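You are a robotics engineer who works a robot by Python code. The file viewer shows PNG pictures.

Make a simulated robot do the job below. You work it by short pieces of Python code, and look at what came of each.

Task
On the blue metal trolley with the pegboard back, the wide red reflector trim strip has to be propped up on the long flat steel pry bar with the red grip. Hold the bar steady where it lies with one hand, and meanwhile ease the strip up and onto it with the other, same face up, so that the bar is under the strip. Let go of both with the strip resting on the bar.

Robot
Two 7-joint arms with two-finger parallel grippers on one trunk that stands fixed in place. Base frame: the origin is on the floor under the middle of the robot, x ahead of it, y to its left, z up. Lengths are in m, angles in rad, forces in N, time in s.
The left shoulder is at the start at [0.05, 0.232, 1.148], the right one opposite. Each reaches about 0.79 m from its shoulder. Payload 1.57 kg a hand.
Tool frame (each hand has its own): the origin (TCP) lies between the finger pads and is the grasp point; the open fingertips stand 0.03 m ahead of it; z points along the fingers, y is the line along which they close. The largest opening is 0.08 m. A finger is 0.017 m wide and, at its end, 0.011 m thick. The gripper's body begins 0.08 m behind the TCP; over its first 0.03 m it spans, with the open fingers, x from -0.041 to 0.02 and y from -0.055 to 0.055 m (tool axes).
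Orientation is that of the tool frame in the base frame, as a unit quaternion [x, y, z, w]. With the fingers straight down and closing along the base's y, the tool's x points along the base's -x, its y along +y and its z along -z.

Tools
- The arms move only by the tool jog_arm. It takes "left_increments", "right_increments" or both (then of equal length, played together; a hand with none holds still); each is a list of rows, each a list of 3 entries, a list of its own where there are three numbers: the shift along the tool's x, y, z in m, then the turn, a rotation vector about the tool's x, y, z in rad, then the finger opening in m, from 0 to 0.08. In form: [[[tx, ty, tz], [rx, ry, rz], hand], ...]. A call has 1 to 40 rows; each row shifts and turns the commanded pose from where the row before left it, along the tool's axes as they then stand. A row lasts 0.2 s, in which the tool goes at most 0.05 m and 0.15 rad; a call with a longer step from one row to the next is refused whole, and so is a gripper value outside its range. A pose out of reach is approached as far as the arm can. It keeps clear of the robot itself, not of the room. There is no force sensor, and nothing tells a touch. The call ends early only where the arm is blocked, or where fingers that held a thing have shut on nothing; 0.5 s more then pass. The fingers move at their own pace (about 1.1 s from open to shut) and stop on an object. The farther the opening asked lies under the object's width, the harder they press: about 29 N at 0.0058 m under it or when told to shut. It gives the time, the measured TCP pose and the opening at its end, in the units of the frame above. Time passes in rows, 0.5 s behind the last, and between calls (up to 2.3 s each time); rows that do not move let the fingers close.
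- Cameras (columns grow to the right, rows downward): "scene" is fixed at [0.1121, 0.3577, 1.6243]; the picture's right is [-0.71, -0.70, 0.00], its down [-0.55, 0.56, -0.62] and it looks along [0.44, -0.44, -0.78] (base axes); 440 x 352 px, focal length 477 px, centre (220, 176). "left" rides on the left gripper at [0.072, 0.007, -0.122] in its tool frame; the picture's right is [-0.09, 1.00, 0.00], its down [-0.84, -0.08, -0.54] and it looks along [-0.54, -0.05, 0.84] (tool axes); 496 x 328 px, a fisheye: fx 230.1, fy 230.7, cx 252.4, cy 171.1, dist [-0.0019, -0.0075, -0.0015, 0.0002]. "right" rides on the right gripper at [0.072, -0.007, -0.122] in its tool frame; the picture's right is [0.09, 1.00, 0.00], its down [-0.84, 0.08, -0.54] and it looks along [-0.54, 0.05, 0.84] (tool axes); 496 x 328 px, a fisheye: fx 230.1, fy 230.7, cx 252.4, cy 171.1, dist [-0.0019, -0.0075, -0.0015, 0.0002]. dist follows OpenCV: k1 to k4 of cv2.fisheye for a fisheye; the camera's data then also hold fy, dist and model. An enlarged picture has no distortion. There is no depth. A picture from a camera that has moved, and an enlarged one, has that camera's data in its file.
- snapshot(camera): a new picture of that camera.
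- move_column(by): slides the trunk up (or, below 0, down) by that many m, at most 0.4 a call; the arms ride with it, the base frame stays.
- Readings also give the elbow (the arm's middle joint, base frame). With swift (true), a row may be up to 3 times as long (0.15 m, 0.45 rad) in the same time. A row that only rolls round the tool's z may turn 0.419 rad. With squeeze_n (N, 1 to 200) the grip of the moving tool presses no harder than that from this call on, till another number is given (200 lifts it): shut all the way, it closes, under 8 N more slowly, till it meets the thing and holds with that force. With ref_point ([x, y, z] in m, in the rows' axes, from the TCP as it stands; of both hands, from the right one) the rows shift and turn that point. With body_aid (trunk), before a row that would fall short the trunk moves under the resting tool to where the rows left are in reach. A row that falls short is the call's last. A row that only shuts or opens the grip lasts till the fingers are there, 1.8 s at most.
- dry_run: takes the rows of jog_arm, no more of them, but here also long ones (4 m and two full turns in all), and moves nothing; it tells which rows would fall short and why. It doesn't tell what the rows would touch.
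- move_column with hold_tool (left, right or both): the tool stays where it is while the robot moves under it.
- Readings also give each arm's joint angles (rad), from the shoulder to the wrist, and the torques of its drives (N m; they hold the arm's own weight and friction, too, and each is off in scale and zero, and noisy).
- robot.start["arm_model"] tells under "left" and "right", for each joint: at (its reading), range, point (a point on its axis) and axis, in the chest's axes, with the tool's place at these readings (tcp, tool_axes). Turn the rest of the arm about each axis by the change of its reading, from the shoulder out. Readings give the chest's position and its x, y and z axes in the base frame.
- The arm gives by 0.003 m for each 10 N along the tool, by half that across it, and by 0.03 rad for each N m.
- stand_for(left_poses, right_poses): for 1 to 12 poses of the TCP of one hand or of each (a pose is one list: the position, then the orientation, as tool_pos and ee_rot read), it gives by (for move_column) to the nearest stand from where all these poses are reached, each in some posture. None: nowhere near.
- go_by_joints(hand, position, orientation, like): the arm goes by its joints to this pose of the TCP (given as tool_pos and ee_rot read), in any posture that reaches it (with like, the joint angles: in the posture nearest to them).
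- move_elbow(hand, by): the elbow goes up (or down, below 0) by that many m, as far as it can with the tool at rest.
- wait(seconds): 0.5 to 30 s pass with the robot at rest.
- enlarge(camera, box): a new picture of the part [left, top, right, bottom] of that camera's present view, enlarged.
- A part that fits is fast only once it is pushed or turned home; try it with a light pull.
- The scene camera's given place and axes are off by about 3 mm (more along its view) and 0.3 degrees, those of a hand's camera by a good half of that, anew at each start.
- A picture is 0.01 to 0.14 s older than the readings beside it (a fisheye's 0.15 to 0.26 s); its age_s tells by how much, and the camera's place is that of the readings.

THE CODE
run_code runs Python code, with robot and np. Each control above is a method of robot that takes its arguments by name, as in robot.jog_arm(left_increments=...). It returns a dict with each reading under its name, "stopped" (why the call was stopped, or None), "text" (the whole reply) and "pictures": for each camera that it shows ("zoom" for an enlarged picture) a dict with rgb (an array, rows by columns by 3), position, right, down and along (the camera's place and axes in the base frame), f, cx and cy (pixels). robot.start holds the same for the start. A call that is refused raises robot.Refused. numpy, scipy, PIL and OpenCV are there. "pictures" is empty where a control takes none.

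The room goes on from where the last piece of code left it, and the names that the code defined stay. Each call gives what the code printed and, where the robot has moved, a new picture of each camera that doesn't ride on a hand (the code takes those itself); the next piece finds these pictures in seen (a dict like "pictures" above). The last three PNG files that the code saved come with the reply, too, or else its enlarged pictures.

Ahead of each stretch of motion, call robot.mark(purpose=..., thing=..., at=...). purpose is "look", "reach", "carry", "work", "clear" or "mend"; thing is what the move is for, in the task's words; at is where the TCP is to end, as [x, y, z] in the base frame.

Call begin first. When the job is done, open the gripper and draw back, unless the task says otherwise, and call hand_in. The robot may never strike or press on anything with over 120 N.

Request:
begin()

```text
The code runs in /workdir/runs/start0.
time_s: 0.0
left_tool_pos: [0.4485, 0.2059, 1.0765]
left_ee_rot: [-0.001, 1.0, 0.0, 0.0]
left_grip_width: 0.0801
left_joint angles: [1.784, 0.74, -1.407, 1.653, -1.381, 1.862, -2.187]
left_joint torques: [10.52, -1.29, 5.68, -0.75, -0.03, -0.12, -0.05]
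left_elbow: [0.2766, 0.4157, 1.1962]
right_tool_pos: [0.4337, -0.1886, 1.0507]
right_ee_rot: [0.001, 1.0, 0.0, 0.0]
right_grip_width: 0.08
right_joint angles: [1.684, 0.731, -1.344, 1.745, -1.431, 1.854, -2.098]
right_joint torques: [10.43, 0.2, 5.79, -0.41, -0.12, 0.15, -0.04]
right_elbow: [0.2798, -0.4127, 1.1809]
trunk travel left (down, up): [-0.317, 0.126]
chest position: [-0.0004, 0.0001, 1.1473]
chest axes: [[1.0, -0.0002, 0.0], [0.0002, 1.0, 0.0], [0.0, 0.0, 1.0]]
at 0 s; pictures: scene
```

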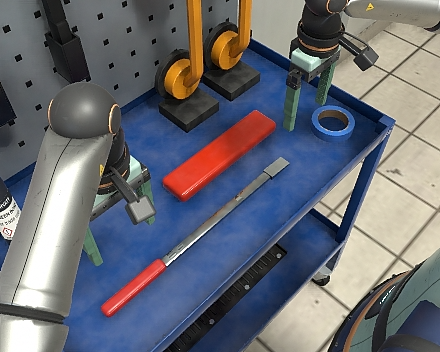

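```python
from PIL import Image
import cv2, json
print({k:v for k,v in robot.start.items() if k not in('pictures','text')})
P={}
for c in ['scene','left','right']:
    r=robot.snapshot(camera=c)
    p=r['pictures'][c]; P[c]=p
    print(c,{k:v for k,v in p.items() if k!='rgb'})
    Image.fromarray(p['rgb']).resize((p['rgb'].shape[1]*2,p['rgb'].shape[0]*2),Image.LANCZOS).save(c+'0.png')
```

```text
{'stopped': None, 'time_s': 0.0, 'left_tool_pos': [0.4485, 0.2059, 1.0765], 'left_ee_rot': [-0.001, 1.0, 0.0, 0.0], 'left_grip_width': 0.0801, 'left_joint angles': [1.784, 0.74, -1.407, 1.653, -1.381, 1.862, -2.187], 'left_joint torques': [10.52, -1.29, 5.68, -0.75, -0.03, -0.12, -0.05], 'left_elbow': [0.2766, 0.4157, 1.1962], 'right_tool_pos': [0.4337, -0.1886, 1.0507], 'right_ee_rot': [0.001, 1.0, 0.0, 0.0], 'right_grip_width': 0.08, 'right_joint angles': [1.684, 0.731, -1.344, 1.745, -1.431, 1.854, -2.098], 'right_joint torques': [10.43, 0.2, 5.79, -0.41, -0.12, 0.15, -0.04], 'right_elbow': [0.2798, -0.4127, 1.1809], 'trunk travel left (down, up)': [-0.317, 0.126], 'chest position': [-0.0004, 0.0001, 1.1473], 'chest axes': [[1.0, -0.0002, 0.0], [0.0002, 1.0, 0.0], [0.0, 0.0, 1.0]], 'arm_model': {'left': {'at': [1.78442, 0.7395, -1.40656, 1.653, -1.38056, 1.86157, -2.18637], 'range': [[-1.15192, 2.96706], [-0.40143, 2.56563], [-2.56563, 2.56563], [0.03491, 2.51327], [-2.86234, 2.86234], [-2.00713, 2.00713], [-3.00197, 3.00197]], 'point': [[0.05, 0.1677, 0.0], [0.05, 0.2321, 0.0], [0.1138, 0.2916, 0.0138], [0.2749, 0.416, 0.0522], [0.3408, 0.3569, 0.0819], [0.4481, 0.2054, 0.1375], [0.4481, 0.2054, 0.0825]], 'axis': [[0.0, -1.0, 0.0], [-0.2121, 0.0, 0.9773], [-0.722, -0.674, -0.1567], [0.3169, -0.1208, -0.9407], [-0.5537, 0.7818, -0.2869], [0.8161, 0.5779, -0.0003], [0.0001, 0.0003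, 1.0]], 'slides': [False, False, False, False, False, False, False], 'tcp': [0.4481, 0.2054, -0.0725], 'tool_axes': [[-1.0, -0.0006, 0.0001], [-0.0006, 1.0, -0.0003], [-0.0001, -0.0003, -1.0]]}, 'right': {'at': [1.68407, 0.73182, -1.34321, 1.74463, -1.43047, 1.85284, -2.09736], 'range': [[-1.15192, 2.96706], [-0.40143, 2.56563], [-2.56563, 2.56563], [0.03491, 2.51327], [-2.86234, 2.86234], [-2.00713, 2.00713], [-3.00197, 3.00197]], 'point': [[0.05, -0.1677, 0.0], [0.05, -0.2321, 0.0], [0.1153, -0.2911, 0.0074], [0.2801, -0.4144, 0.0307], [0.341, -0.3494, 0.0588], [0.4348, -0.1887, 0.1129], [0.4348, -0.1886, 0.0579]], 'axis': [[0.0, -1.0, 0.0], [0.1131, 0.0, -0.9936], [0.7392, -0.6682, 0.0841], [-0.26, -0.1679, 0.9509], [0.484, 0.8295, 0.2788], [-0.8637, 0.504, 0.0], [0.0002, 0.0004, -1.0]], 'slides': [False, False, False, False, False, False, False], 'tcp': [0.4348, -0.1886, -0.0971], 'tool_axes': [[-1.0, 0.0017, -0.0002], [0.0017, 1.0, 0.0004], [0.0002, 0.0004, -1.0]]}}}
scene {'position': array([0.1121, 0.3577, 1.6243]), 'right': array([-0.7108, -0.7034,  0.    ]), 'down': array([-0.5507,  0.5565, -0.6221]), 'along': array([ 0.4376, -0.4422, -0.7829]), 'f': 477.4, 'cx': 220.0, 'cy': 176.0, 'age_s': 0.079}
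left {'position': array([0.3762, 0.2112, 1.1964]), 'right': array([ 9.170e-02,  9.958e-01, -2.000e-04]), 'down': array([ 0.8372, -0.0769,  0.5414]), 'along': array([ 0.5391, -0.0499, -0.8407]), 'f': 230.1, 'cx': 252.4, 'cy': 171.1, 'fy': 230.7, 'dist': array([-0.0019, -0.0075, -0.0015,  0.0002]), 'model': 'fisheye', 'age_s': 0.199}
right {'position': array([ 0.3641, -0.1952,  1.1732]), 'right': array([-9.040e-02,  9.959e-01,  9.000e-04]), 'down': array([0.8361, 0.0754, 0.5433]), 'along': array([ 0.541 ,  0.0498, -0.8395]), 'f': 230.1, 'cx': 252.4, 'cy': 171.1, 'fy': 230.7, 'dist': array([-0.0019, -0.0075, -0.0015,  0.0002]), 'model': 'fisheye', 'age_s': 0.214}
at 0 s; pictures: scene0.png, left0.png, right0.png
```

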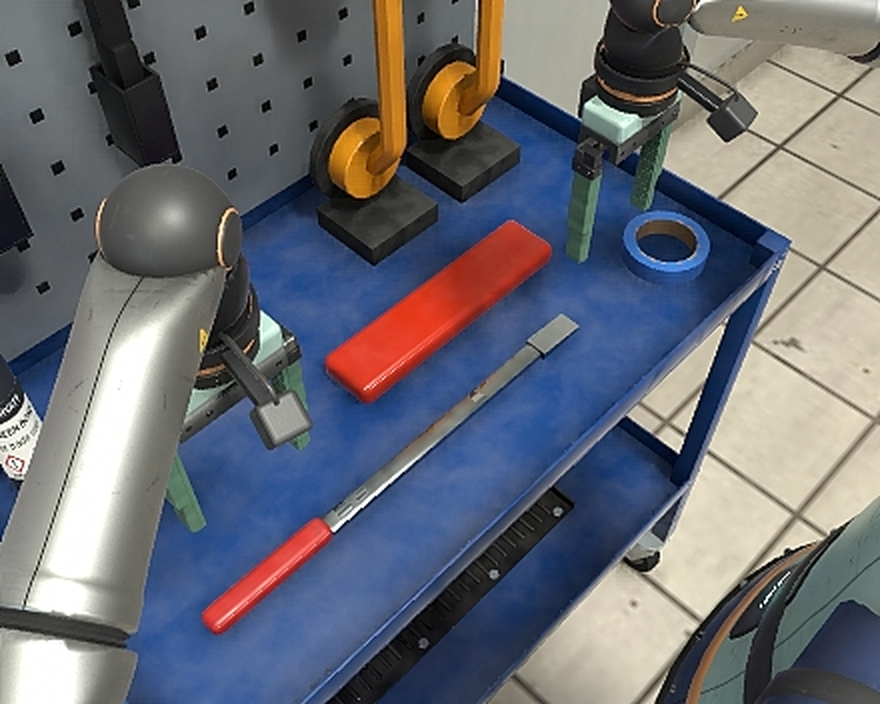

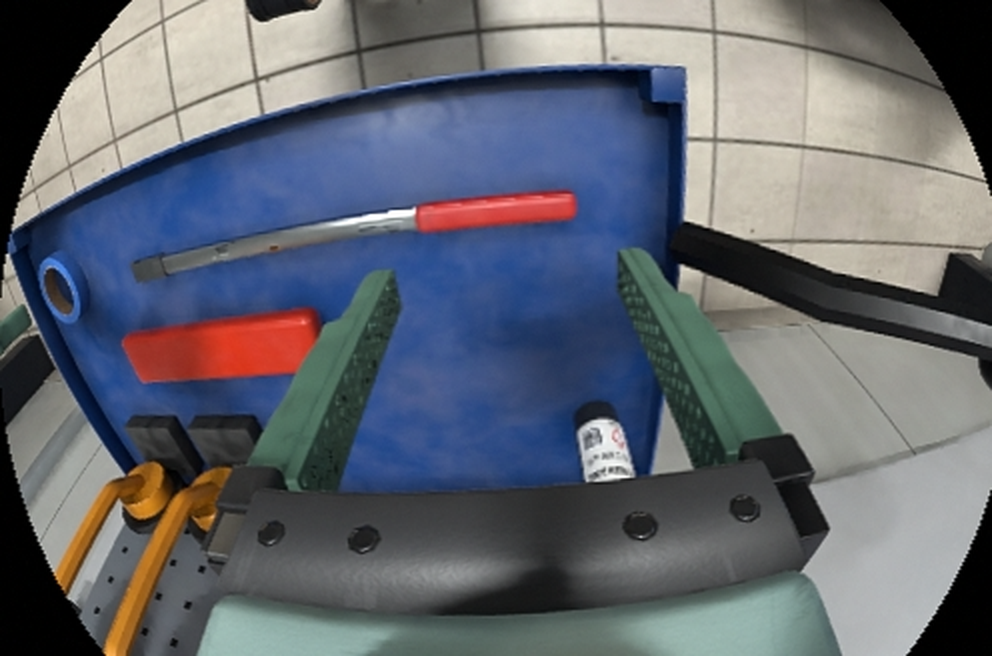

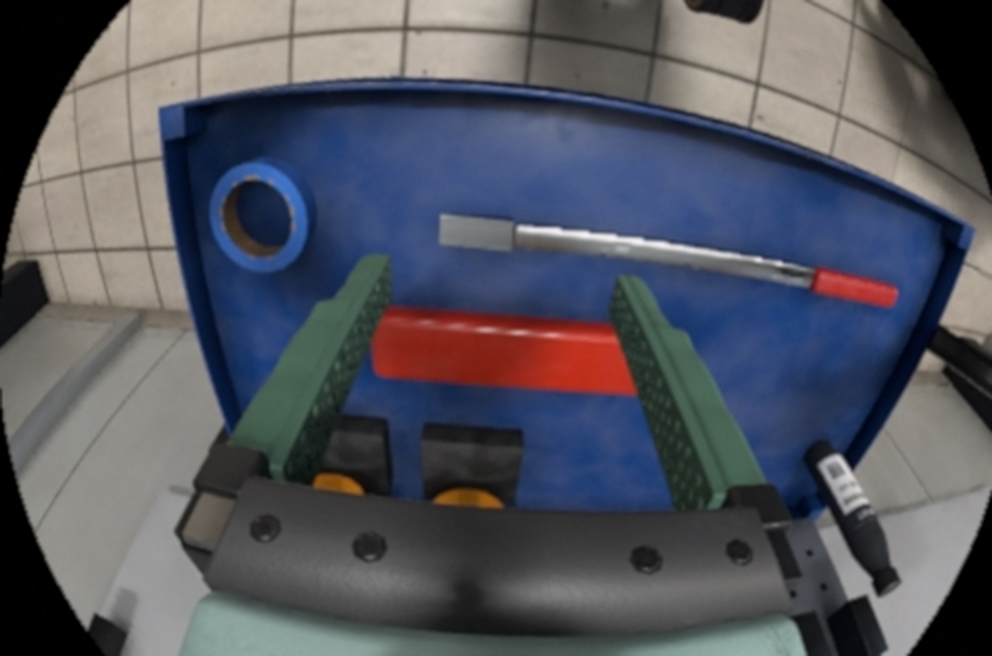

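```python
Z={}
def zoom(cam,box,name):
    r=robot.enlarge(camera=cam,box=box)
    p=r['pictures']['zoom']; Z[name]=p
    print(name,p['rgb'].shape,{k:v for k,v in p.items() if k!='rgb'})
    Image.fromarray(p['rgb']).save(name+'.png')
    return p
zoom('scene',[150,95,300,215],'s1')
zoom('scene',[85,220,205,330],'s2')
zoom('scene',[210,140,300,215],'s3')
```

```text
s1 (352, 440, 3) {'position': array([0.1121, 0.3577, 1.6243]), 'right': array([-0.7108, -0.7034,  0.    ]), 'down': array([-0.5507,  0.5565, -0.6221]), 'along': array([ 0.4376, -0.4422, -0.7829]), 'f': 1400.3, 'cx': 205.3, 'cy': 237.6, 'age_s': 0.079}
s2 (352, 440, 3) {'position': array([0.1121, 0.3577, 1.6243]), 'right': array([-0.7108, -0.7034,  0.    ]), 'down': array([-0.5507,  0.5565, -0.6221]), 'along': array([ 0.4376, -0.4422, -0.7829]), 'f': 1527.7, 'cx': 460.0, 'cy': -140.8, 'age_s': 0.079}
s3 (352, 440, 3) {'position': array([0.1121, 0.3577, 1.6243]), 'right': array([-0.7108, -0.7034,  0.    ]), 'down': array([-0.5507,  0.5565, -0.6221]), 'along': array([ 0.4376, -0.4422, -0.7829]), 'f': 2240.6, 'cx': 55.7, 'cy': 169.0, 'age_s': 0.079}
at 0 s; pictures: s1.png, s2.png, s3.png
```

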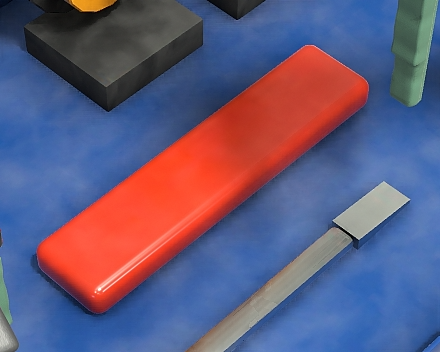

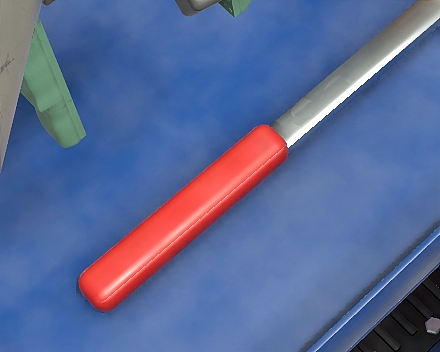

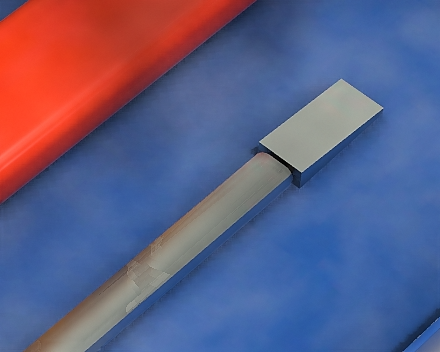

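```python
zoom('right',[190,85,330,205],'r1')
zoom('left',[50,90,190,205],'l1')
zoom('left',[180,70,310,150],'l2')
for n in ['r1','l1','l2']:
    im=Image.fromarray(Z[n]['rgb']); im.resize((im.width*2,im.height*2),Image.LANCZOS).save(n+'.png')
```

```text
r1 (496, 496, 3) {'position': array([ 0.3641, -0.1952,  1.1732]), 'right': array([-9.040e-02,  9.959e-01,  9.000e-04]), 'down': array([0.8361, 0.0754, 0.5433]), 'along': array([ 0.541 ,  0.0498, -0.8395]), 'f': 749.5, 'cx': 218.9, 'cy': 343.3, 'age_s': 0.214}
l1 (496, 496, 3) {'position': array([0.3762, 0.2112, 1.1964]), 'right': array([ 9.170e-02,  9.958e-01, -2.000e-04]), 'down': array([ 0.8372, -0.0769,  0.5414]), 'along': array([ 0.5391, -0.0499, -0.8407]), 'f': 478.8, 'cx': 629.4, 'cy': 324.2, 'age_s': 0.199}
l2 (496, 496, 3) {'position': array([0.3762, 0.2112, 1.1964]), 'right': array([ 9.170e-02,  9.958e-01, -2.000e-04]), 'down': array([ 0.8372, -0.0769,  0.5414]), 'along': array([ 0.5391, -0.0499, -0.8407]), 'f': 794.5, 'cx': 277.8, 'cy': 477.8, 'age_s': 0.199}
at 0 s; pictures: r1.png, l1.png, l2.png
```

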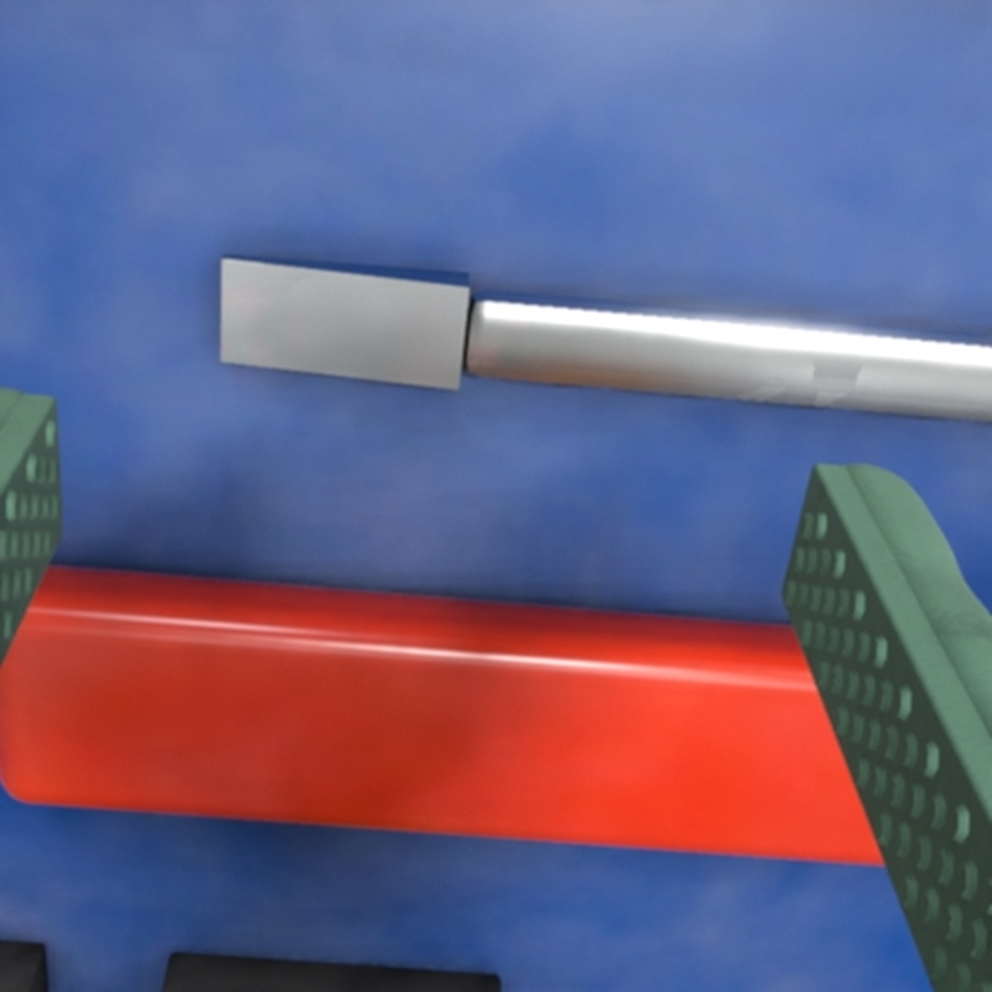

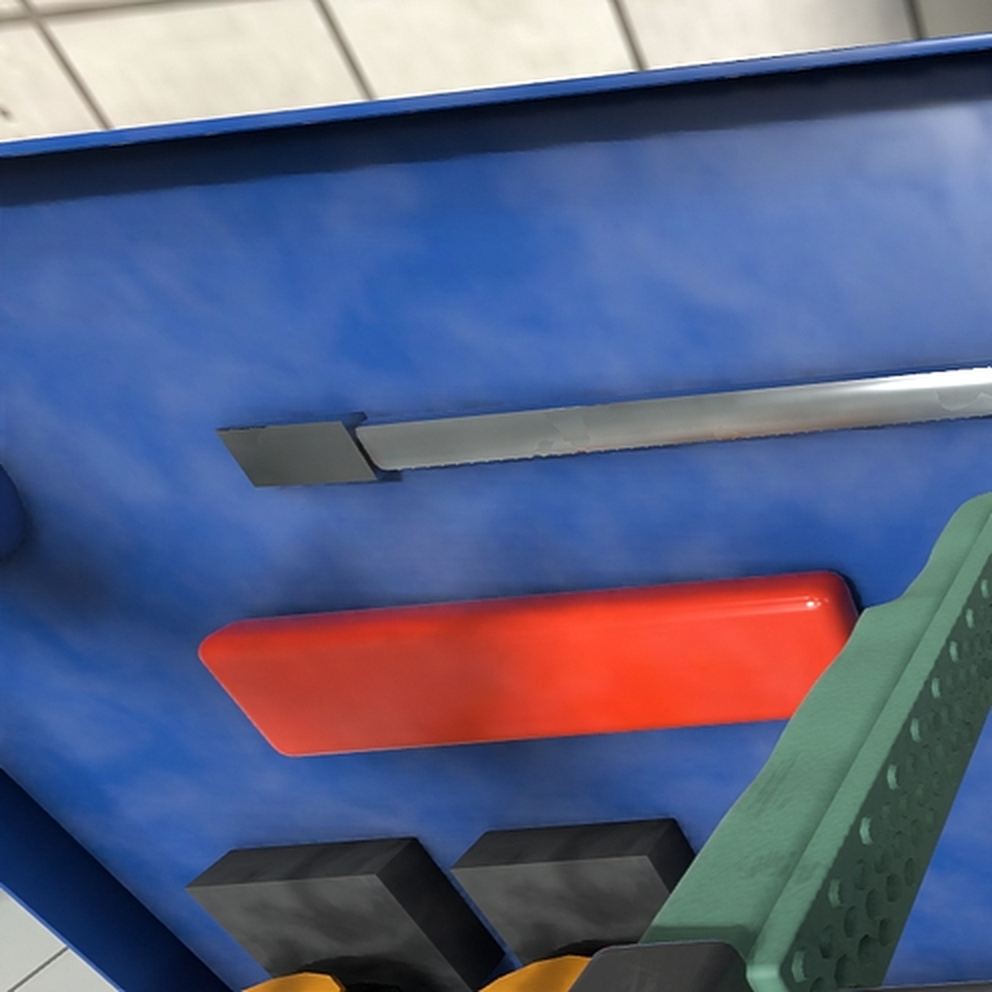

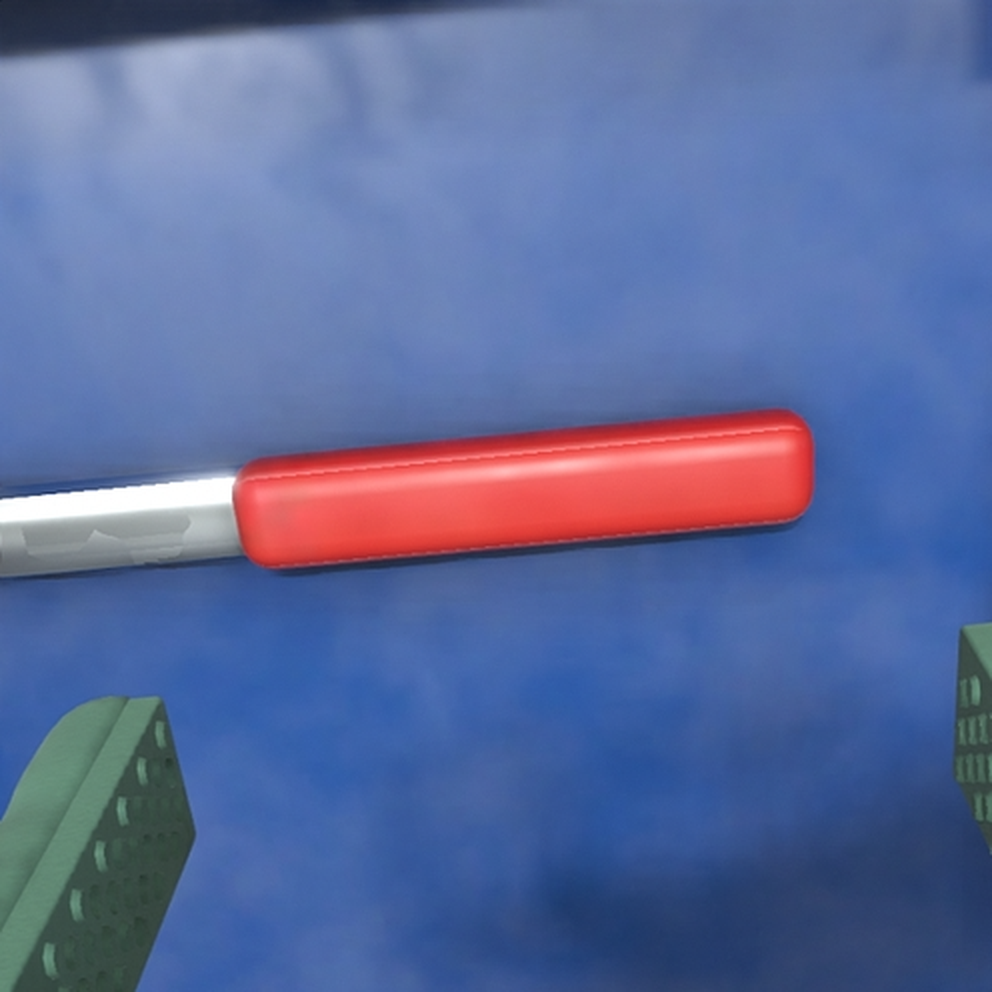

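```python
def ray(p,u,v):
    if p.get('model')=='fisheye':
        K=np.array([[p['f'],0,p['cx']],[0,p['fy'],p['cy']],[0,0,1]])
        x,y=cv2.fisheye.undistortPoints(np.array([[[u,v]]],float),K,np.array(p['dist'],float))[0,0]
    else:
        x=(u-p['cx'])/p['f']; y=(v-p['cy'])/p['f']
    d=np.array(p['right'])*x+np.array(p['down'])*y+np.array(p['along'])
    return np.array(p['position']),d/np.linalg.norm(d)
def tri(rs):
    A=np.zeros((3,3));b=np.zeros(3)
    for o,d in rs:
        M=np.eye(3)-np.outer(d,d);A+=M;b+=M@o
    X=np.linalg.solve(A,b)
    return X,[round(float(np.linalg.norm(np.cross(X-o,d))),4) for o,d in rs]
def onz(p,u,v,z):
    o,d=ray(p,u,v);return o+d*(z-o[2])/d[2]
def proj(p,X):
    d=np.array(X)-p['position']
    x,y,z=d@p['right'],d@p['down'],d@p['along']
    if p.get('model')=='fisheye':
        r=np.hypot(x,y);t=np.arctan2(r,z);k=p['dist'];td=t*(1+k[0]*t**2+k[1]*t**4+k[2]*t**6+k[3]*t**8)
        return np.array([p['cx']+p['f']*td*x/r,p['cy']+p['fy']*td*y/r])
    return np.array([p['cx']+p['f']*x/z,p['cy']+p['f']*y/z])
np.set_printoptions(precision=4,suppress=True)
pts={'tip near':((383,108),(222,259),(217,430)),'tip far':((341,79),(220,361),(254,486)),'back near':((301,172),(469,287),(341,421)),'back far':((259,142),(459,389),(378,481))}
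for k,(s,r,l) in pts.items():
    rs=[ray(Z['s3'],*s),ray(Z['r1'],r[0]/2,r[1]/2),ray(Z['l1'],l[0]/2,l[1]/2)]
    print(k,tri(rs),tri(rs[1:]))
print('back near bottom',tri([ray(Z['s3'],299,188),ray(Z['r1'],469/2,273/2),ray(Z['l1'],362/2,412/2)]))
print('block top',tri([ray(Z['s1'],106,87),ray(Z['l1'],648/2,855/2)]))
print('block bot',tri([ray(Z['s1'],108,112),ray(Z['l1'],675/2,818/2),ray(Z['r1'],499/2,976/2)]))
```

```text
tip near (array([ 0.4788, -0.2364,  0.8113]), [0.0032, 0.0007, 0.0033]) (array([ 0.4776, -0.2371,  0.8097]), [0.0017, 0.0017])
tip far (array([ 0.5042, -0.2363,  0.812 ]), [0.0034, 0.0009, 0.0037]) (array([ 0.5028, -0.2371,  0.8109]), [0.0021, 0.0021])
back near (array([ 0.4785, -0.1762,  0.8169]), [0.0033, 0.0007, 0.0033]) (array([ 0.4771, -0.1768,  0.8157]), [0.0017, 0.0017])
back far (array([ 0.5045, -0.1762,  0.8169]), [0.0028, 0.0006, 0.0029]) (array([ 0.5033, -0.1767,  0.8162]), [0.0016, 0.0016])
back near bottom (array([ 0.4783, -0.176 ,  0.8059]), [0.003, 0.0008, 0.0032])
block top (array([ 0.7157, -0.1447,  0.8293]), [0.0035, 0.0035])
block bot (array([ 0.7135, -0.1425,  0.8044]), [0.003, 0.0039, 0.001])
at 0 s; pictures: none, as the robot has not moved
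```

```python
def projN(p,X):
    d=X-p['position']
    x,y,z=d@p['right'],d@p['down'],d@p['along']
    if p.get('model')=='fisheye':
        r=np.hypot(x,y)+1e-12;t=np.arctan2(r,z);k=p['dist'];td=t*(1+k[0]*t**2+k[1]*t**4+k[2]*t**6+k[3]*t**8)
        return np.stack([p['cx']+p['f']*td*x/r,p['cy']+p['fy']*td*y/r],-1)
    return np.stack([p['cx']+p['f']*x/z,p['cy']+p['f']*y/z],-1)
def ortho(p,z,xr=(0.33,0.85),yr=(-0.45,0.45),res=0.001,grid=0.05):
    xs=np.arange(xr[1],xr[0],-res);ys=np.arange(yr[1],yr[0],-res)
    X=np.stack([np.repeat(xs[:,None],len(ys),1),np.repeat(ys[None],len(xs),0),np.full((len(xs),len(ys)),z)],-1)
    uv=projN(p,X).astype(np.float32)
    im=cv2.remap(p['rgb'],uv[...,0],uv[...,1],cv2.INTER_CUBIC)
    im=np.ascontiguousarray(im); ov=im.copy()
    for x in np.arange(np.ceil(xr[0]/grid)*grid,xr[1],grid):
        r=int(round((xr[1]-x)/res));cv2.line(ov,(0,r),(len(ys),r),(255,255,0),1);cv2.putText(im,'%.2f'%x,(0,r),0,0.35,(255,255,255),1);cv2.putText(ov,'%.2f'%x,(0,r),0,0.35,(255,255,255),1)
    for y in np.arange(np.ceil(yr[0]/grid)*grid,yr[1],grid):
        c=int(round((yr[1]-y)/res));cv2.line(ov,(c,0),(c,len(xs)),(255,255,0),1);cv2.putText(im,'%.2f'%y,(c,10),0,0.35,(255,255,255),1);cv2.putText(ov,'%.2f'%y,(c,10),0,0.35,(255,255,255),1)
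    return cv2.addWeighted(im,0.7,ov,0.3,0)
for c in P: Image.fromarray(ortho(P[c],0.817)).save('o_'+c+'.png')
```

```text
at 0 s; pictures: o_scene.png, o_left.png, o_right.png
```

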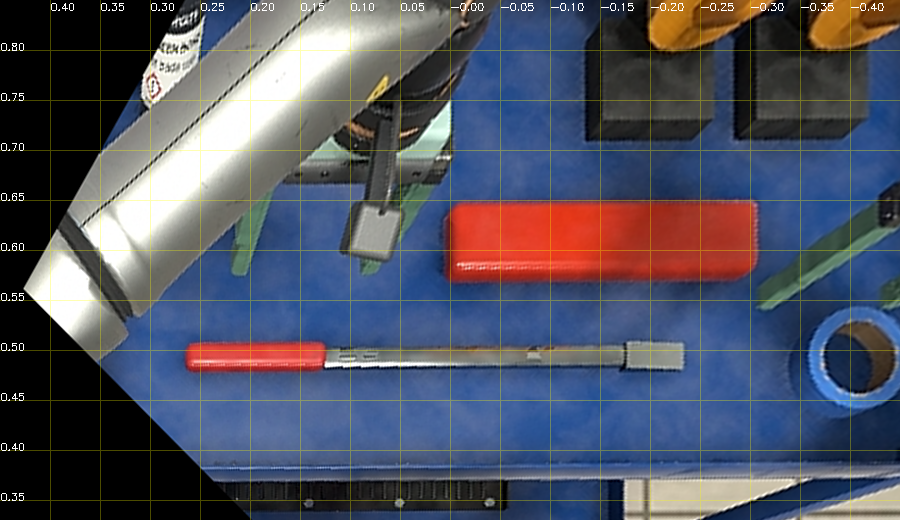

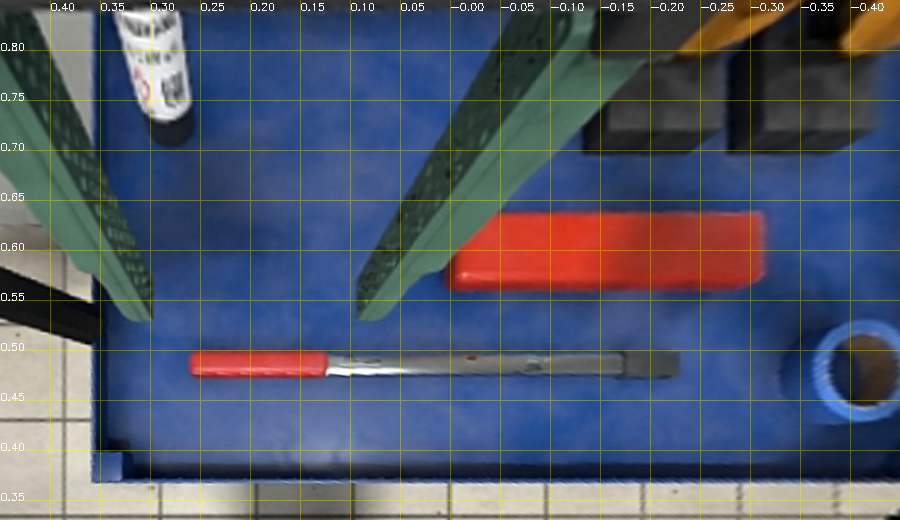

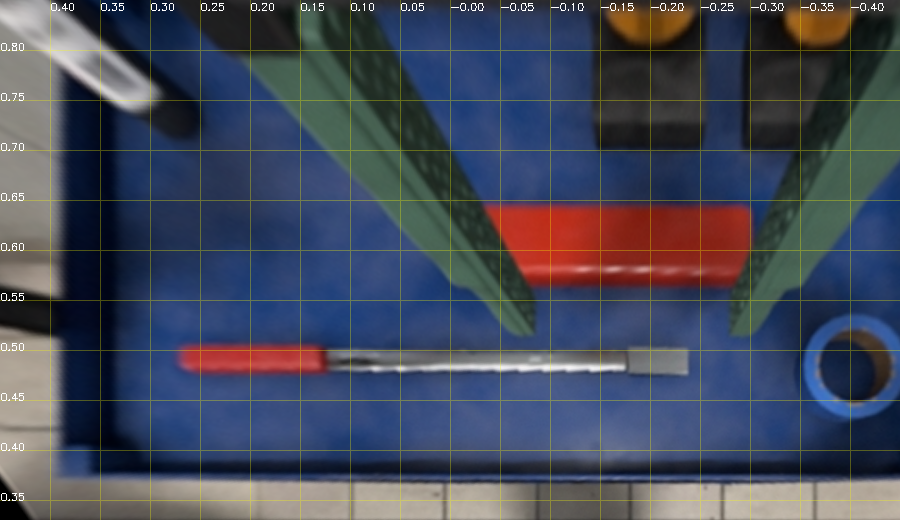

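```python
from scipy.optimize import least_squares
from scipy.spatial.transform import Rotation as Rot
def redmask(p):
    a=p['rgb'].astype(float)
    return (a[...,0]-np.maximum(a[...,2],a[...,1]))
def outline(p,seed,thr=0):
    a=p['rgb'].astype(float)
    m=((a[...,0]-a[...,2]>15)&(a[...,0]-a[...,1]>35)).astype(np.uint8)
    m=cv2.morphologyEx(m,cv2.MORPH_CLOSE,np.ones((3,3),np.uint8))
    n,lab=cv2.connectedComponents(m)
    m=(lab==lab[int(seed[1]),int(seed[0])]).astype(np.uint8)
    c=max(cv2.findContours(m,cv2.RETR_EXTERNAL,cv2.CHAIN_APPROX_NONE)[0],key=len)[:,0]
    green=((a[...,1]>a[...,2]+2)&(a[...,1]>a[...,0]+5)).astype(np.uint8)
    green=cv2.dilate(green,np.ones((11,11),np.uint8))
    H,W=m.shape
    k=(green[c[:,1],c[:,0]]==0)&(c[:,0]>2)&(c[:,1]>2)&(c[:,0]<W-3)&(c[:,1]<H-3)
    return c[k].astype(float)
def rays(p,uv):
    return np.array(p['position']),np.array([ray(p,u,v)[1] for u,v in uv])
def sd_min(o,D,c,R,h,r):
    # min signed distance along each ray to rounded box
    t0=(c-o)@D.T
    lo=t0-0.2;hi=t0+0.2
    def sd(t):
        q=np.abs((o+D*t[:,None]-c)@R)-(h-r)
        return np.linalg.norm(np.maximum(q,0),axis=1)+np.minimum(q.max(1),0)-r
    for i in range(45):
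        a=lo+(hi-lo)*0.382;b=lo+(hi-lo)*0.618
        k=sd(a)<sd(b);hi=np.where(k,b,hi);lo=np.where(k,lo,a)
    return sd((lo+hi)/2)
# per-camera offsets from tip corners
ref=np.array([tri([ray(Z['s3'],*s),ray(Z['r1'],r[0]/2,r[1]/2),ray(Z['l1'],l[0]/2,l[1]/2)])[0] for s,r,l in pts.values()])
off={}
for i,(n,sc) in enumerate([('s3',1),('r1',2),('l1',2)]):
    e=[]
    for X,v in zip(ref,pts.values()):
        o,d=ray(Z[n],v[i][0]/sc,v[i][1]/sc); e.append(X-(o+d*((X-o)@d)))
    off[n[0]]=np.mean(e,0)
print(off)
obs=[]
for n,seed in [('s1',(200,180)),('r1',(250,370)),('l1',(280,335))]:
    uv=outline(Z[n],seed)[::4]+0.5;o,D=rays(Z[n],uv);obs.append((o+off[n[0]],D))
def f(x):
    c=np.array([x[0],x[1],0.805+x[5]/2]);R=Rot.from_euler('z',x[2]).as_matrix()
    return np.concatenate([sd_min(o,D,c,R,np.array(x[3:6])/2,x[6]) for o,D in obs])
s=least_squares(f,[0.605,-0.15,0,0.068,0.3,0.025,0.006],loss='soft_l1',f_scale=0.001,diff_step=None,x_scale=0.01)
print('strip',s.x,np.std(s.fun))
obs2=[]
for n,seed in [('s2',(180,215)),('l2',(260,250))]:
    uv=outline(Z[n],seed)[::4]+0.5;o,D=rays(Z[n],uv);obs2.append((o+off[n[0]],D))
def f2(x):
    c=np.array([x[0],x[1],0.805+x[5]/2]);R=Rot.from_euler('z',x[2]).as_matrix()
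    return np.concatenate([sd_min(o,D,c,R,np.array(x[3:6])/2,x[6]) for o,D in obs2])
s2=least_squares(f2,[0.49,0.195,0,0.026,0.14,0.018,0.005],loss='soft_l1',f_scale=0.001,x_scale=0.01)
print('grip',s2.x,np.std(s2.fun))
R0=Rot.from_quat([0,1,0,0])
RL=Rot.from_euler('z',np.pi/2)*R0; RR=Rot.from_euler('z',-np.pi/2)*R0
print(RL.as_matrix(),RR.as_matrix())
print(robot.stand_for(left_poses=[[0.491,0.21,0.84]+list(RL.as_quat()),[0.491,0.21,0.95]+list(RL.as_quat())],right_poses=[[0.605,-0.15,0.84]+list(RR.as_quat()),[0.605,-0.15,0.92]+list(RR.as_quat()),[0.491,-0.08,0.85]+list(RR.as_quat())])['text'])
```

```text
{'s': array([-0.003 , -0.0006, -0.001 ]), 'r': array([-0.0002,  0.0007, -0.0001]), 'l': array([ 0.0031, -0.0002,  0.0011])}
strip [ 0.6016 -0.1465  0.0013  0.0678  0.2975  0.03    0.0089] 0.00048376773641644336
grip [ 0.4934  0.1922  0.0023  0.0264  0.1407  0.0042 -0.0038] 0.0004312720319129756
[[-0. -1.  0.]
 [-1.  0.  0.]
 [-0.  0. -1.]] [[-0.  1.  0.]
 [ 1.  0.  0.]
 [ 0.  0. -1.]]
by: None
at 0 s; pictures: scene
```

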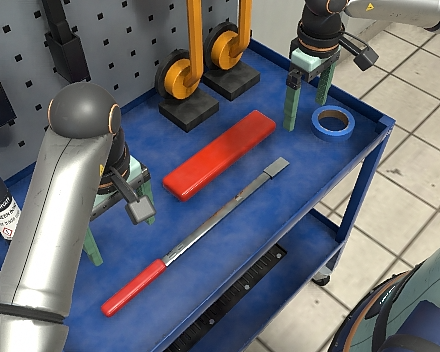

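```python
def sf(**k):
    try: return robot.stand_for(**k)['text'].replace('\n',' ')
    except robot.Refused as e: return 'REF '+str(e)
def ps(p,R): return [float(v) for v in list(p)+list(R.as_quat())]
for nm,R in [('RL',RL),('RR',RR)]:
    print('left',nm,sf(left_poses=[ps([0.491,0.21,0.84],R)]))
    for p in [[0.602,-0.147,0.84],[0.602,-0.147,0.9],[0.491,-0.08,0.85]]:
        print('right',nm,p,sf(right_poses=[ps(p,R)]))
st=robot.start
def longrow(p0,Ra,p1,Rb,g):
    return [[float(v) for v in Ra.inv().apply(np.array(p1)-p0)],[float(v) for v in (Ra.inv()*Rb).as_rotvec()],g]
pr=np.array(st['right_tool_pos']);Rr=Rot.from_quat(st['right_ee_rot'])
pl=np.array(st['left_tool_pos']);Rl=Rot.from_quat(st['left_ee_rot'])
print(robot.dry_run(right_increments=[longrow(pr,Rr,[0.602,-0.147,0.9],RR,0.08),longrow([0.602,-0.147,0.9],RR,[0.602,-0.147,0.84],RR,0.08)])['text'])
print(robot.dry_run(left_increments=[longrow(pl,Rl,[0.491,0.21,0.9],RL,0.08),longrow([0.491,0.21,0.9],RL,[0.491,0.21,0.84],RL,0.08)])['text'])
```

```text
left RL by: 0.0
right RL [0.602, -0.147, 0.84] by: None
right RL [0.602, -0.147, 0.9] by: None
right RL [0.491, -0.08, 0.85] by: -0.1
left RR by: 0.0
right RR [0.602, -0.147, 0.84] by: None
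right RR [0.602, -0.147, 0.9] by: None
right RR [0.491, -0.08, 0.85] by: -0.1
every row is in reach
every row is in reach
at 0 s; pictures: scene
```

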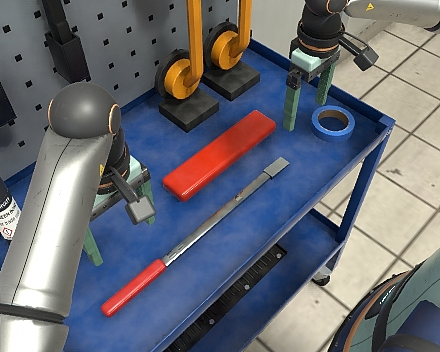

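```python
AM=st['arm_model']
def fk(side,q,chest=np.array([0,0,1.1473])):
    m=AM[side];R=np.eye(3);t=np.zeros(3);pp=[]
    for i in range(7):
        a=np.array(m['axis'][i]);a/=np.linalg.norm(a);p=np.array(m['point'][i])
        pp.append(R@p+t+chest)
        Ri=Rot.from_rotvec(a*(q[i]-m['at'][i])).as_matrix()
        t=t+R@(p-Ri@p);R=R@Ri
    return R@np.array(m['tcp'])+t+chest,R@np.array(m['tool_axes']).T,np.array(pp)
q=np.array(AM['right']['at'])
for e in [0.035,0.2,0.3,0.4,0.5,0.6,0.7,0.8,1.0]:
    q2=q.copy();q2[3]=e;pp=fk('right',q2)[2];print(e,np.linalg.norm(pp[5]-pp[1]))
def ik(side,p,R,q0,dz=0):
    rg=np.array(AM[side]['range'])
    def f(q):
        a,b,_=fk(side,q,np.array([0,0,1.1473+dz]))
        return np.r_[a-p,0.3*(Rot.from_matrix(b)*R.inv()).as_rotvec(),0.002*(q-q0)]
    s=least_squares(f,q0,bounds=(rg[:,0],rg[:,1]));return s.x,np.linalg.norm(s.fun[:6])
for dz in [0,-0.05,-0.1]:
    for p in [[0.602,-0.147,0.84],[0.602,-0.147,0.9],[0.491,-0.08,0.852]]:
        print(dz,p,ik('right',np.array(p),RR,q,dz))
    print(dz,'L',ik('left',np.array([0.491,0.2,0.838]),RL,np.array(AM['left']['at']),dz))
zoom('right',[385,120,460,165],'r2')
zoom('scene',[95,250,175,325],'s4')
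zoom('scene',[160,165,235,240],'s5')
for n in ['r2','s4','s5']:
    im=Image.fromarray(Z[n]['rgb']); im.resize((im.width*2,im.height*2),Image.LANCZOS).save(n+'.png')
```

```text
0.035 0.5801033776113336
0.2 0.5805932032533656
0.3 0.578967546928042
0.4 0.5758951620213633
0.5 0.5713837341615912
0.6 0.5654445490163287
0.7 0.5580924643579345
0.8 0.549345873313084
1.0 0.5277601400846833
0 [0.602, -0.147, 0.84] (array([ 1.3836,  0.1335, -1.5263,  0.5781, -1.6891,  1.4261, -1.1217]), np.float64(7.292706292856167e-05))
0 [0.602, -0.147, 0.9] (array([ 1.4809,  0.1808, -1.5035,  0.6793, -1.6662,  1.534 , -1.0735]), np.float64(5.295292041895679e-05))
0 [0.491, -0.08, 0.852] (array([ 1.3121,  0.3424, -1.468 ,  1.3691, -1.8121,  1.5361, -0.5525]), np.float64(3.261910262704351e-05))
0 L (array([ 1.3328,  0.6594, -1.546 ,  1.4892, -1.7492,  1.4353, -0.7313]), np.float64(3.569966512069523e-05))
-0.05 [0.602, -0.147, 0.84] (array([ 1.4644,  0.1763, -1.507 ,  0.6696, -1.6713,  1.5165, -1.0782]), np.float64(5.4459921877299685e-05))
-0.05 [0.602, -0.147, 0.9] (array([ 1.5657,  0.187 , -1.488 ,  0.6933, -1.6371,  1.6192, -1.0663]), np.float64(5.134779895476301e-05))
-0.05 [0.491, -0.08, 0.852] (array([ 1.4138,  0.3552, -1.4563,  1.4067, -1.7258,  1.605 , -0.5304]), np.float64(3.1660114724922316e-05))
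-0.05 L (array([ 1.4358,  0.6798, -1.5361,  1.5342, -1.6738,  1.5168, -0.7155]), np.float64(3.405233135782842e-05))
-0.1 [0.602, -0.147, 0.84] (array([ 1.5485,  0.1879, -1.4908,  0.695 , -1.6432,  1.6024, -1.0656]), np.float64(5.095597136087264e-05))
-0.1 [0.602, -0.147, 0.9] (array([ 1.6538,  0.1661, -1.4763,  0.6495, -1.6076,  1.7014, -1.0859]), np.float64(5.958644056954172e-05))
-0.1 [0.491, -0.08, 0.852] (array([ 1.5212,  0.3569, -1.4482,  1.4132, -1.6335,  1.6673, -0.5205]), np.float64(3.0601415492288463e-05))
-0.1 L (array([ 1.542 ,  0.6863, -1.5268,  1.5488, -1.5935,  1.5961, -0.7091]), np.float64(3.2277933438635756e-05))
r2 (496, 496, 3) {'position': array([ 0.3641, -0.1952,  1.1732]), 'right': array([-0.0904,  0.9959,  0.0009]), 'down': array([0.8361, 0.0754, 0.5433]), 'along': array([ 0.541 ,  0.0498, -0.8395]), 'f': 740.5, 'cx': -482.5, 'cy': 379.1, 'age_s': 0.214}
s4 (352, 440, 3) {'position': array([0.1121, 0.3577, 1.6243]), 'right': array([-0.7108, -0.7034,  0.    ]), 'down': array([-0.5507,  0.5565, -0.6221]), 'along': array([ 0.4376, -0.4422, -0.7829]), 'f': 2240.6, 'cx': 618.9, 'cy': -347.3, 'age_s': 0.079}
s5 (352, 440, 3) {'position': array([0.1121, 0.3577, 1.6243]), 'right': array([-0.7108, -0.7034,  0.    ]), 'down': array([-0.5507,  0.5565, -0.6221]), 'along': array([ 0.4376, -0.4422, -0.7829]), 'f': 2240.6, 'cx': 325.6, 'cy': 51.6, 'age_s': 0.079}
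at 0 s; pictures: r2.png, s4.png, s5.png
```

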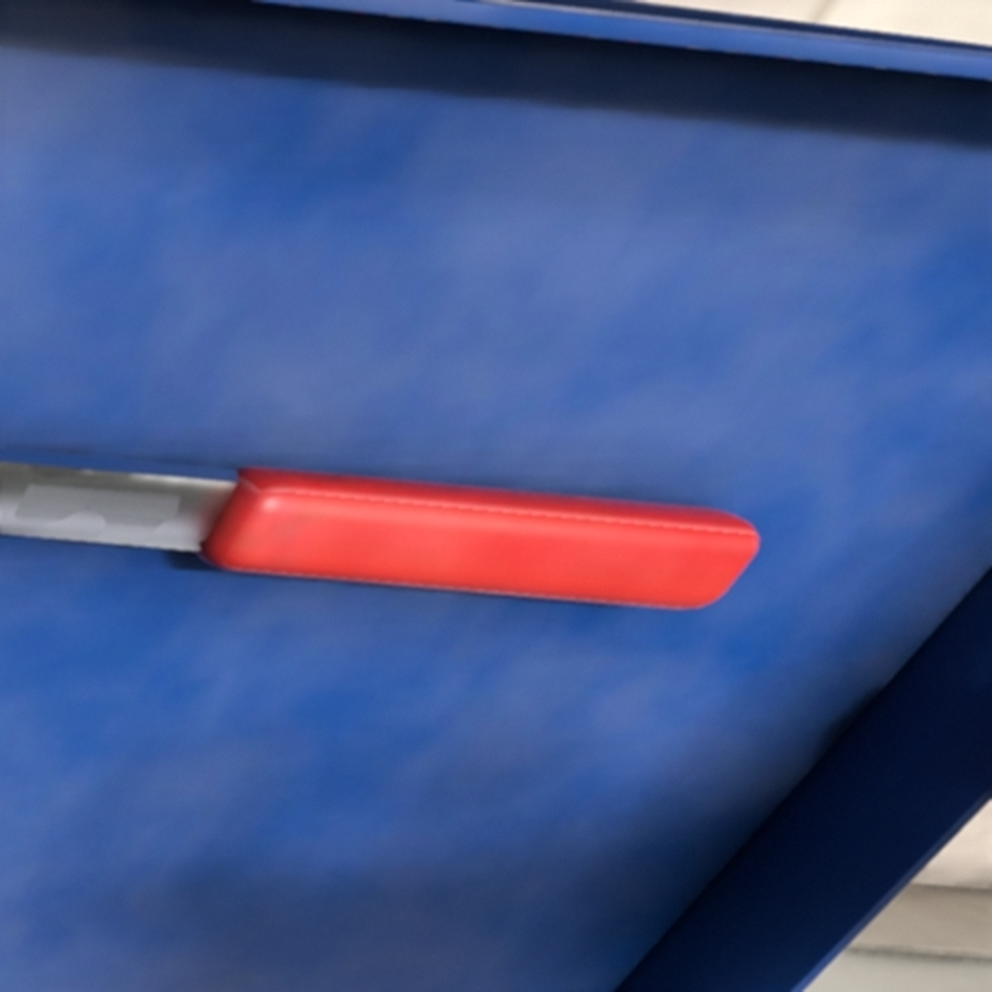

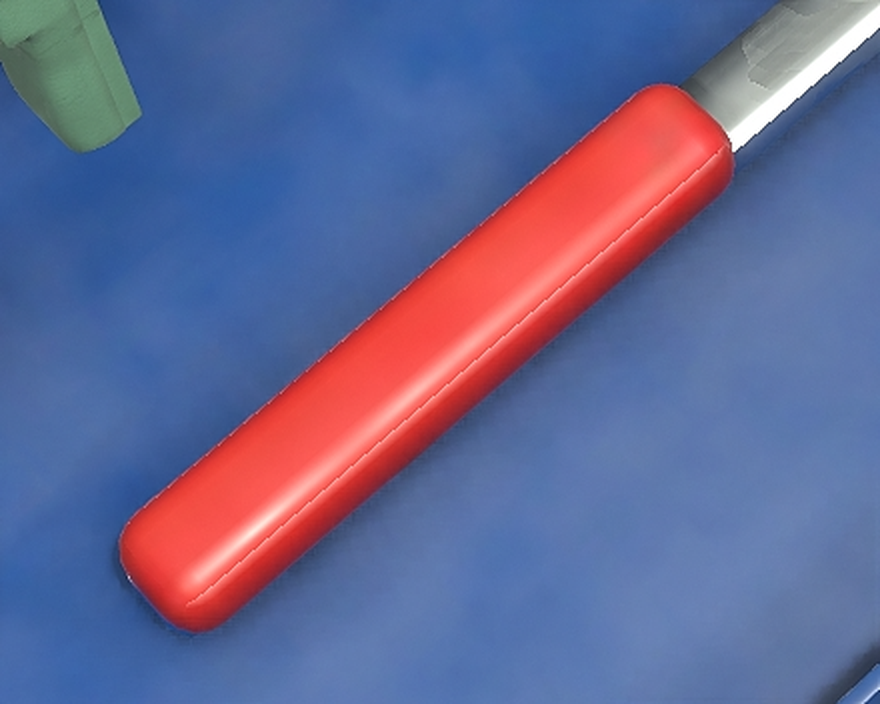

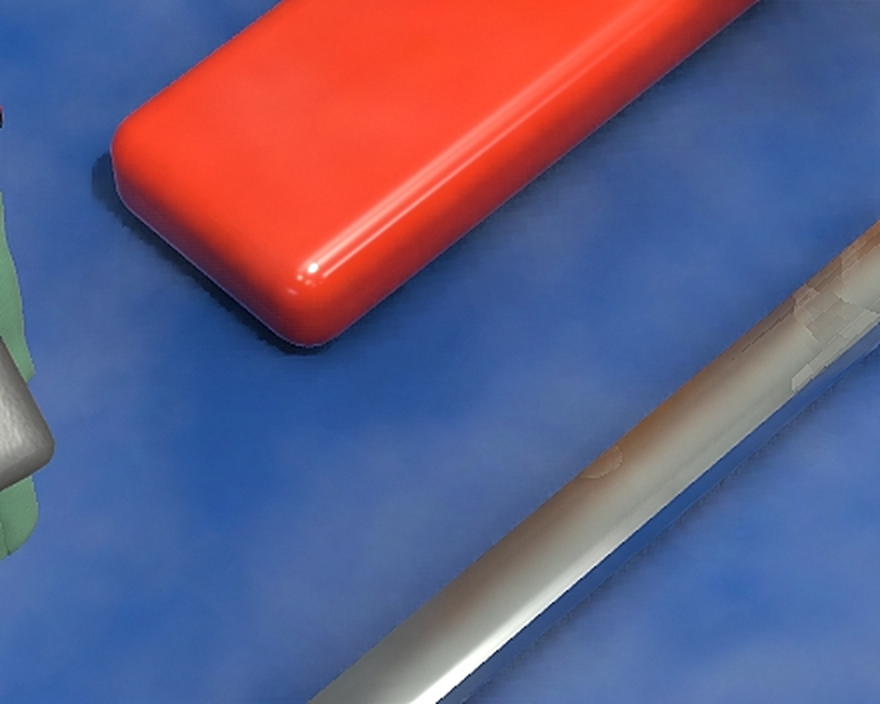

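```python
print('lifter handle',tri([ray(P['scene'],388/2,160/2),ray(P['left'],185/2,500/2)]))
def rows_from(poses,grips):
    out=[]
    for (p0,Ra),(p1,Rb),g in zip(poses[:-1],poses[1:],grips):
        out.append(longrow(np.array(p0),Ra,p1,Rb,float(g)))
    return out
def ease(n):
    t=np.linspace(0,1,n+1);return t*t*(3-2*t)
def bez(cp,s):
    cp=np.array(cp,float)
    while len(cp)>1: cp=cp[:-1]*(1-s)+cp[1:]*s
    return cp[0]
def path(cp,Ra,Rb,n,g0,g1):
    S=ease(n);rv=(Ra.inv()*Rb).as_rotvec()
    poses=[(bez(cp,s),Ra*Rot.from_rotvec(rv*s)) for s in S]
    return rows_from(poses,[g0+(g1-g0)*s for s in S[1:]])
HL=np.array([0.491,0.20,0.895]);HR=np.array([0.602,-0.147,0.895])
rl=path([pl,HL+[0,0,0.08],HL],Rl,RL,18,0.052,0.052)
rr=path([pr,HR+[0,0,0.08],HR],Rr,RR,18,0.08,0.08)
print(max(np.linalg.norm(r[0]) for r in rr),max(np.linalg.norm(r[1]) for r in rr))
print(robot.dry_run(left_increments=rl,right_increments=rr)['text'])
```

```text
lifter handle (array([ 0.6992, -0.1622,  0.962 ]), [0.0035, 0.0035])
0.02213165636437758 0.13019503129139195
every row is in reach
at 0 s; pictures: scene
```

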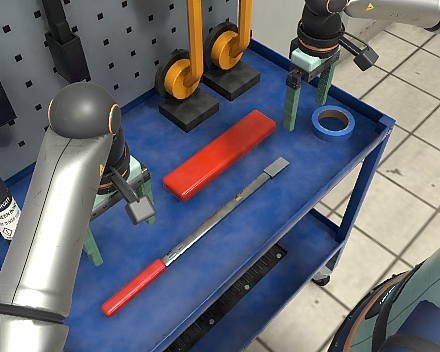

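```python
zoom('scene',[145,0,285,130],'s6')
zoom('left',[20,210,130,328],'l3')
zoom('scene',[260,0,400,135],'s7')
for n in ['s6','l3','s7']:
    im=Image.fromarray(Z[n]['rgb']); im.resize((im.width*2,im.height*2),Image.LANCZOS).save(n+'.png')
```

```text
s6 (352, 440, 3) {'position': array([0.1121, 0.3577, 1.6243]), 'right': array([-0.7108, -0.7034,  0.    ]), 'down': array([-0.5507,  0.5565, -0.6221]), 'along': array([ 0.4376, -0.4422, -0.7829]), 'f': 1292.6, 'cx': 233.5, 'cy': 476.6, 'age_s': 0.079}
l3 (496, 496, 3) {'position': array([0.3762, 0.2112, 1.1964]), 'right': array([ 0.0917,  0.9958, -0.0002]), 'down': array([ 0.8372, -0.0769,  0.5414]), 'along': array([ 0.5391, -0.0499, -0.8407]), 'f': 253.7, 'cx': 543.8, 'cy': -48.1, 'age_s': 0.199}
s7 (352, 440, 3) {'position': array([0.1121, 0.3577, 1.6243]), 'right': array([-0.7108, -0.7034,  0.    ]), 'down': array([-0.5507,  0.5565, -0.6221]), 'along': array([ 0.4376, -0.4422, -0.7829]), 'f': 1244.8, 'cx': -66.8, 'cy': 458.9, 'age_s': 0.079}
at 0 s; pictures: s6.png, l3.png, s7.png
```

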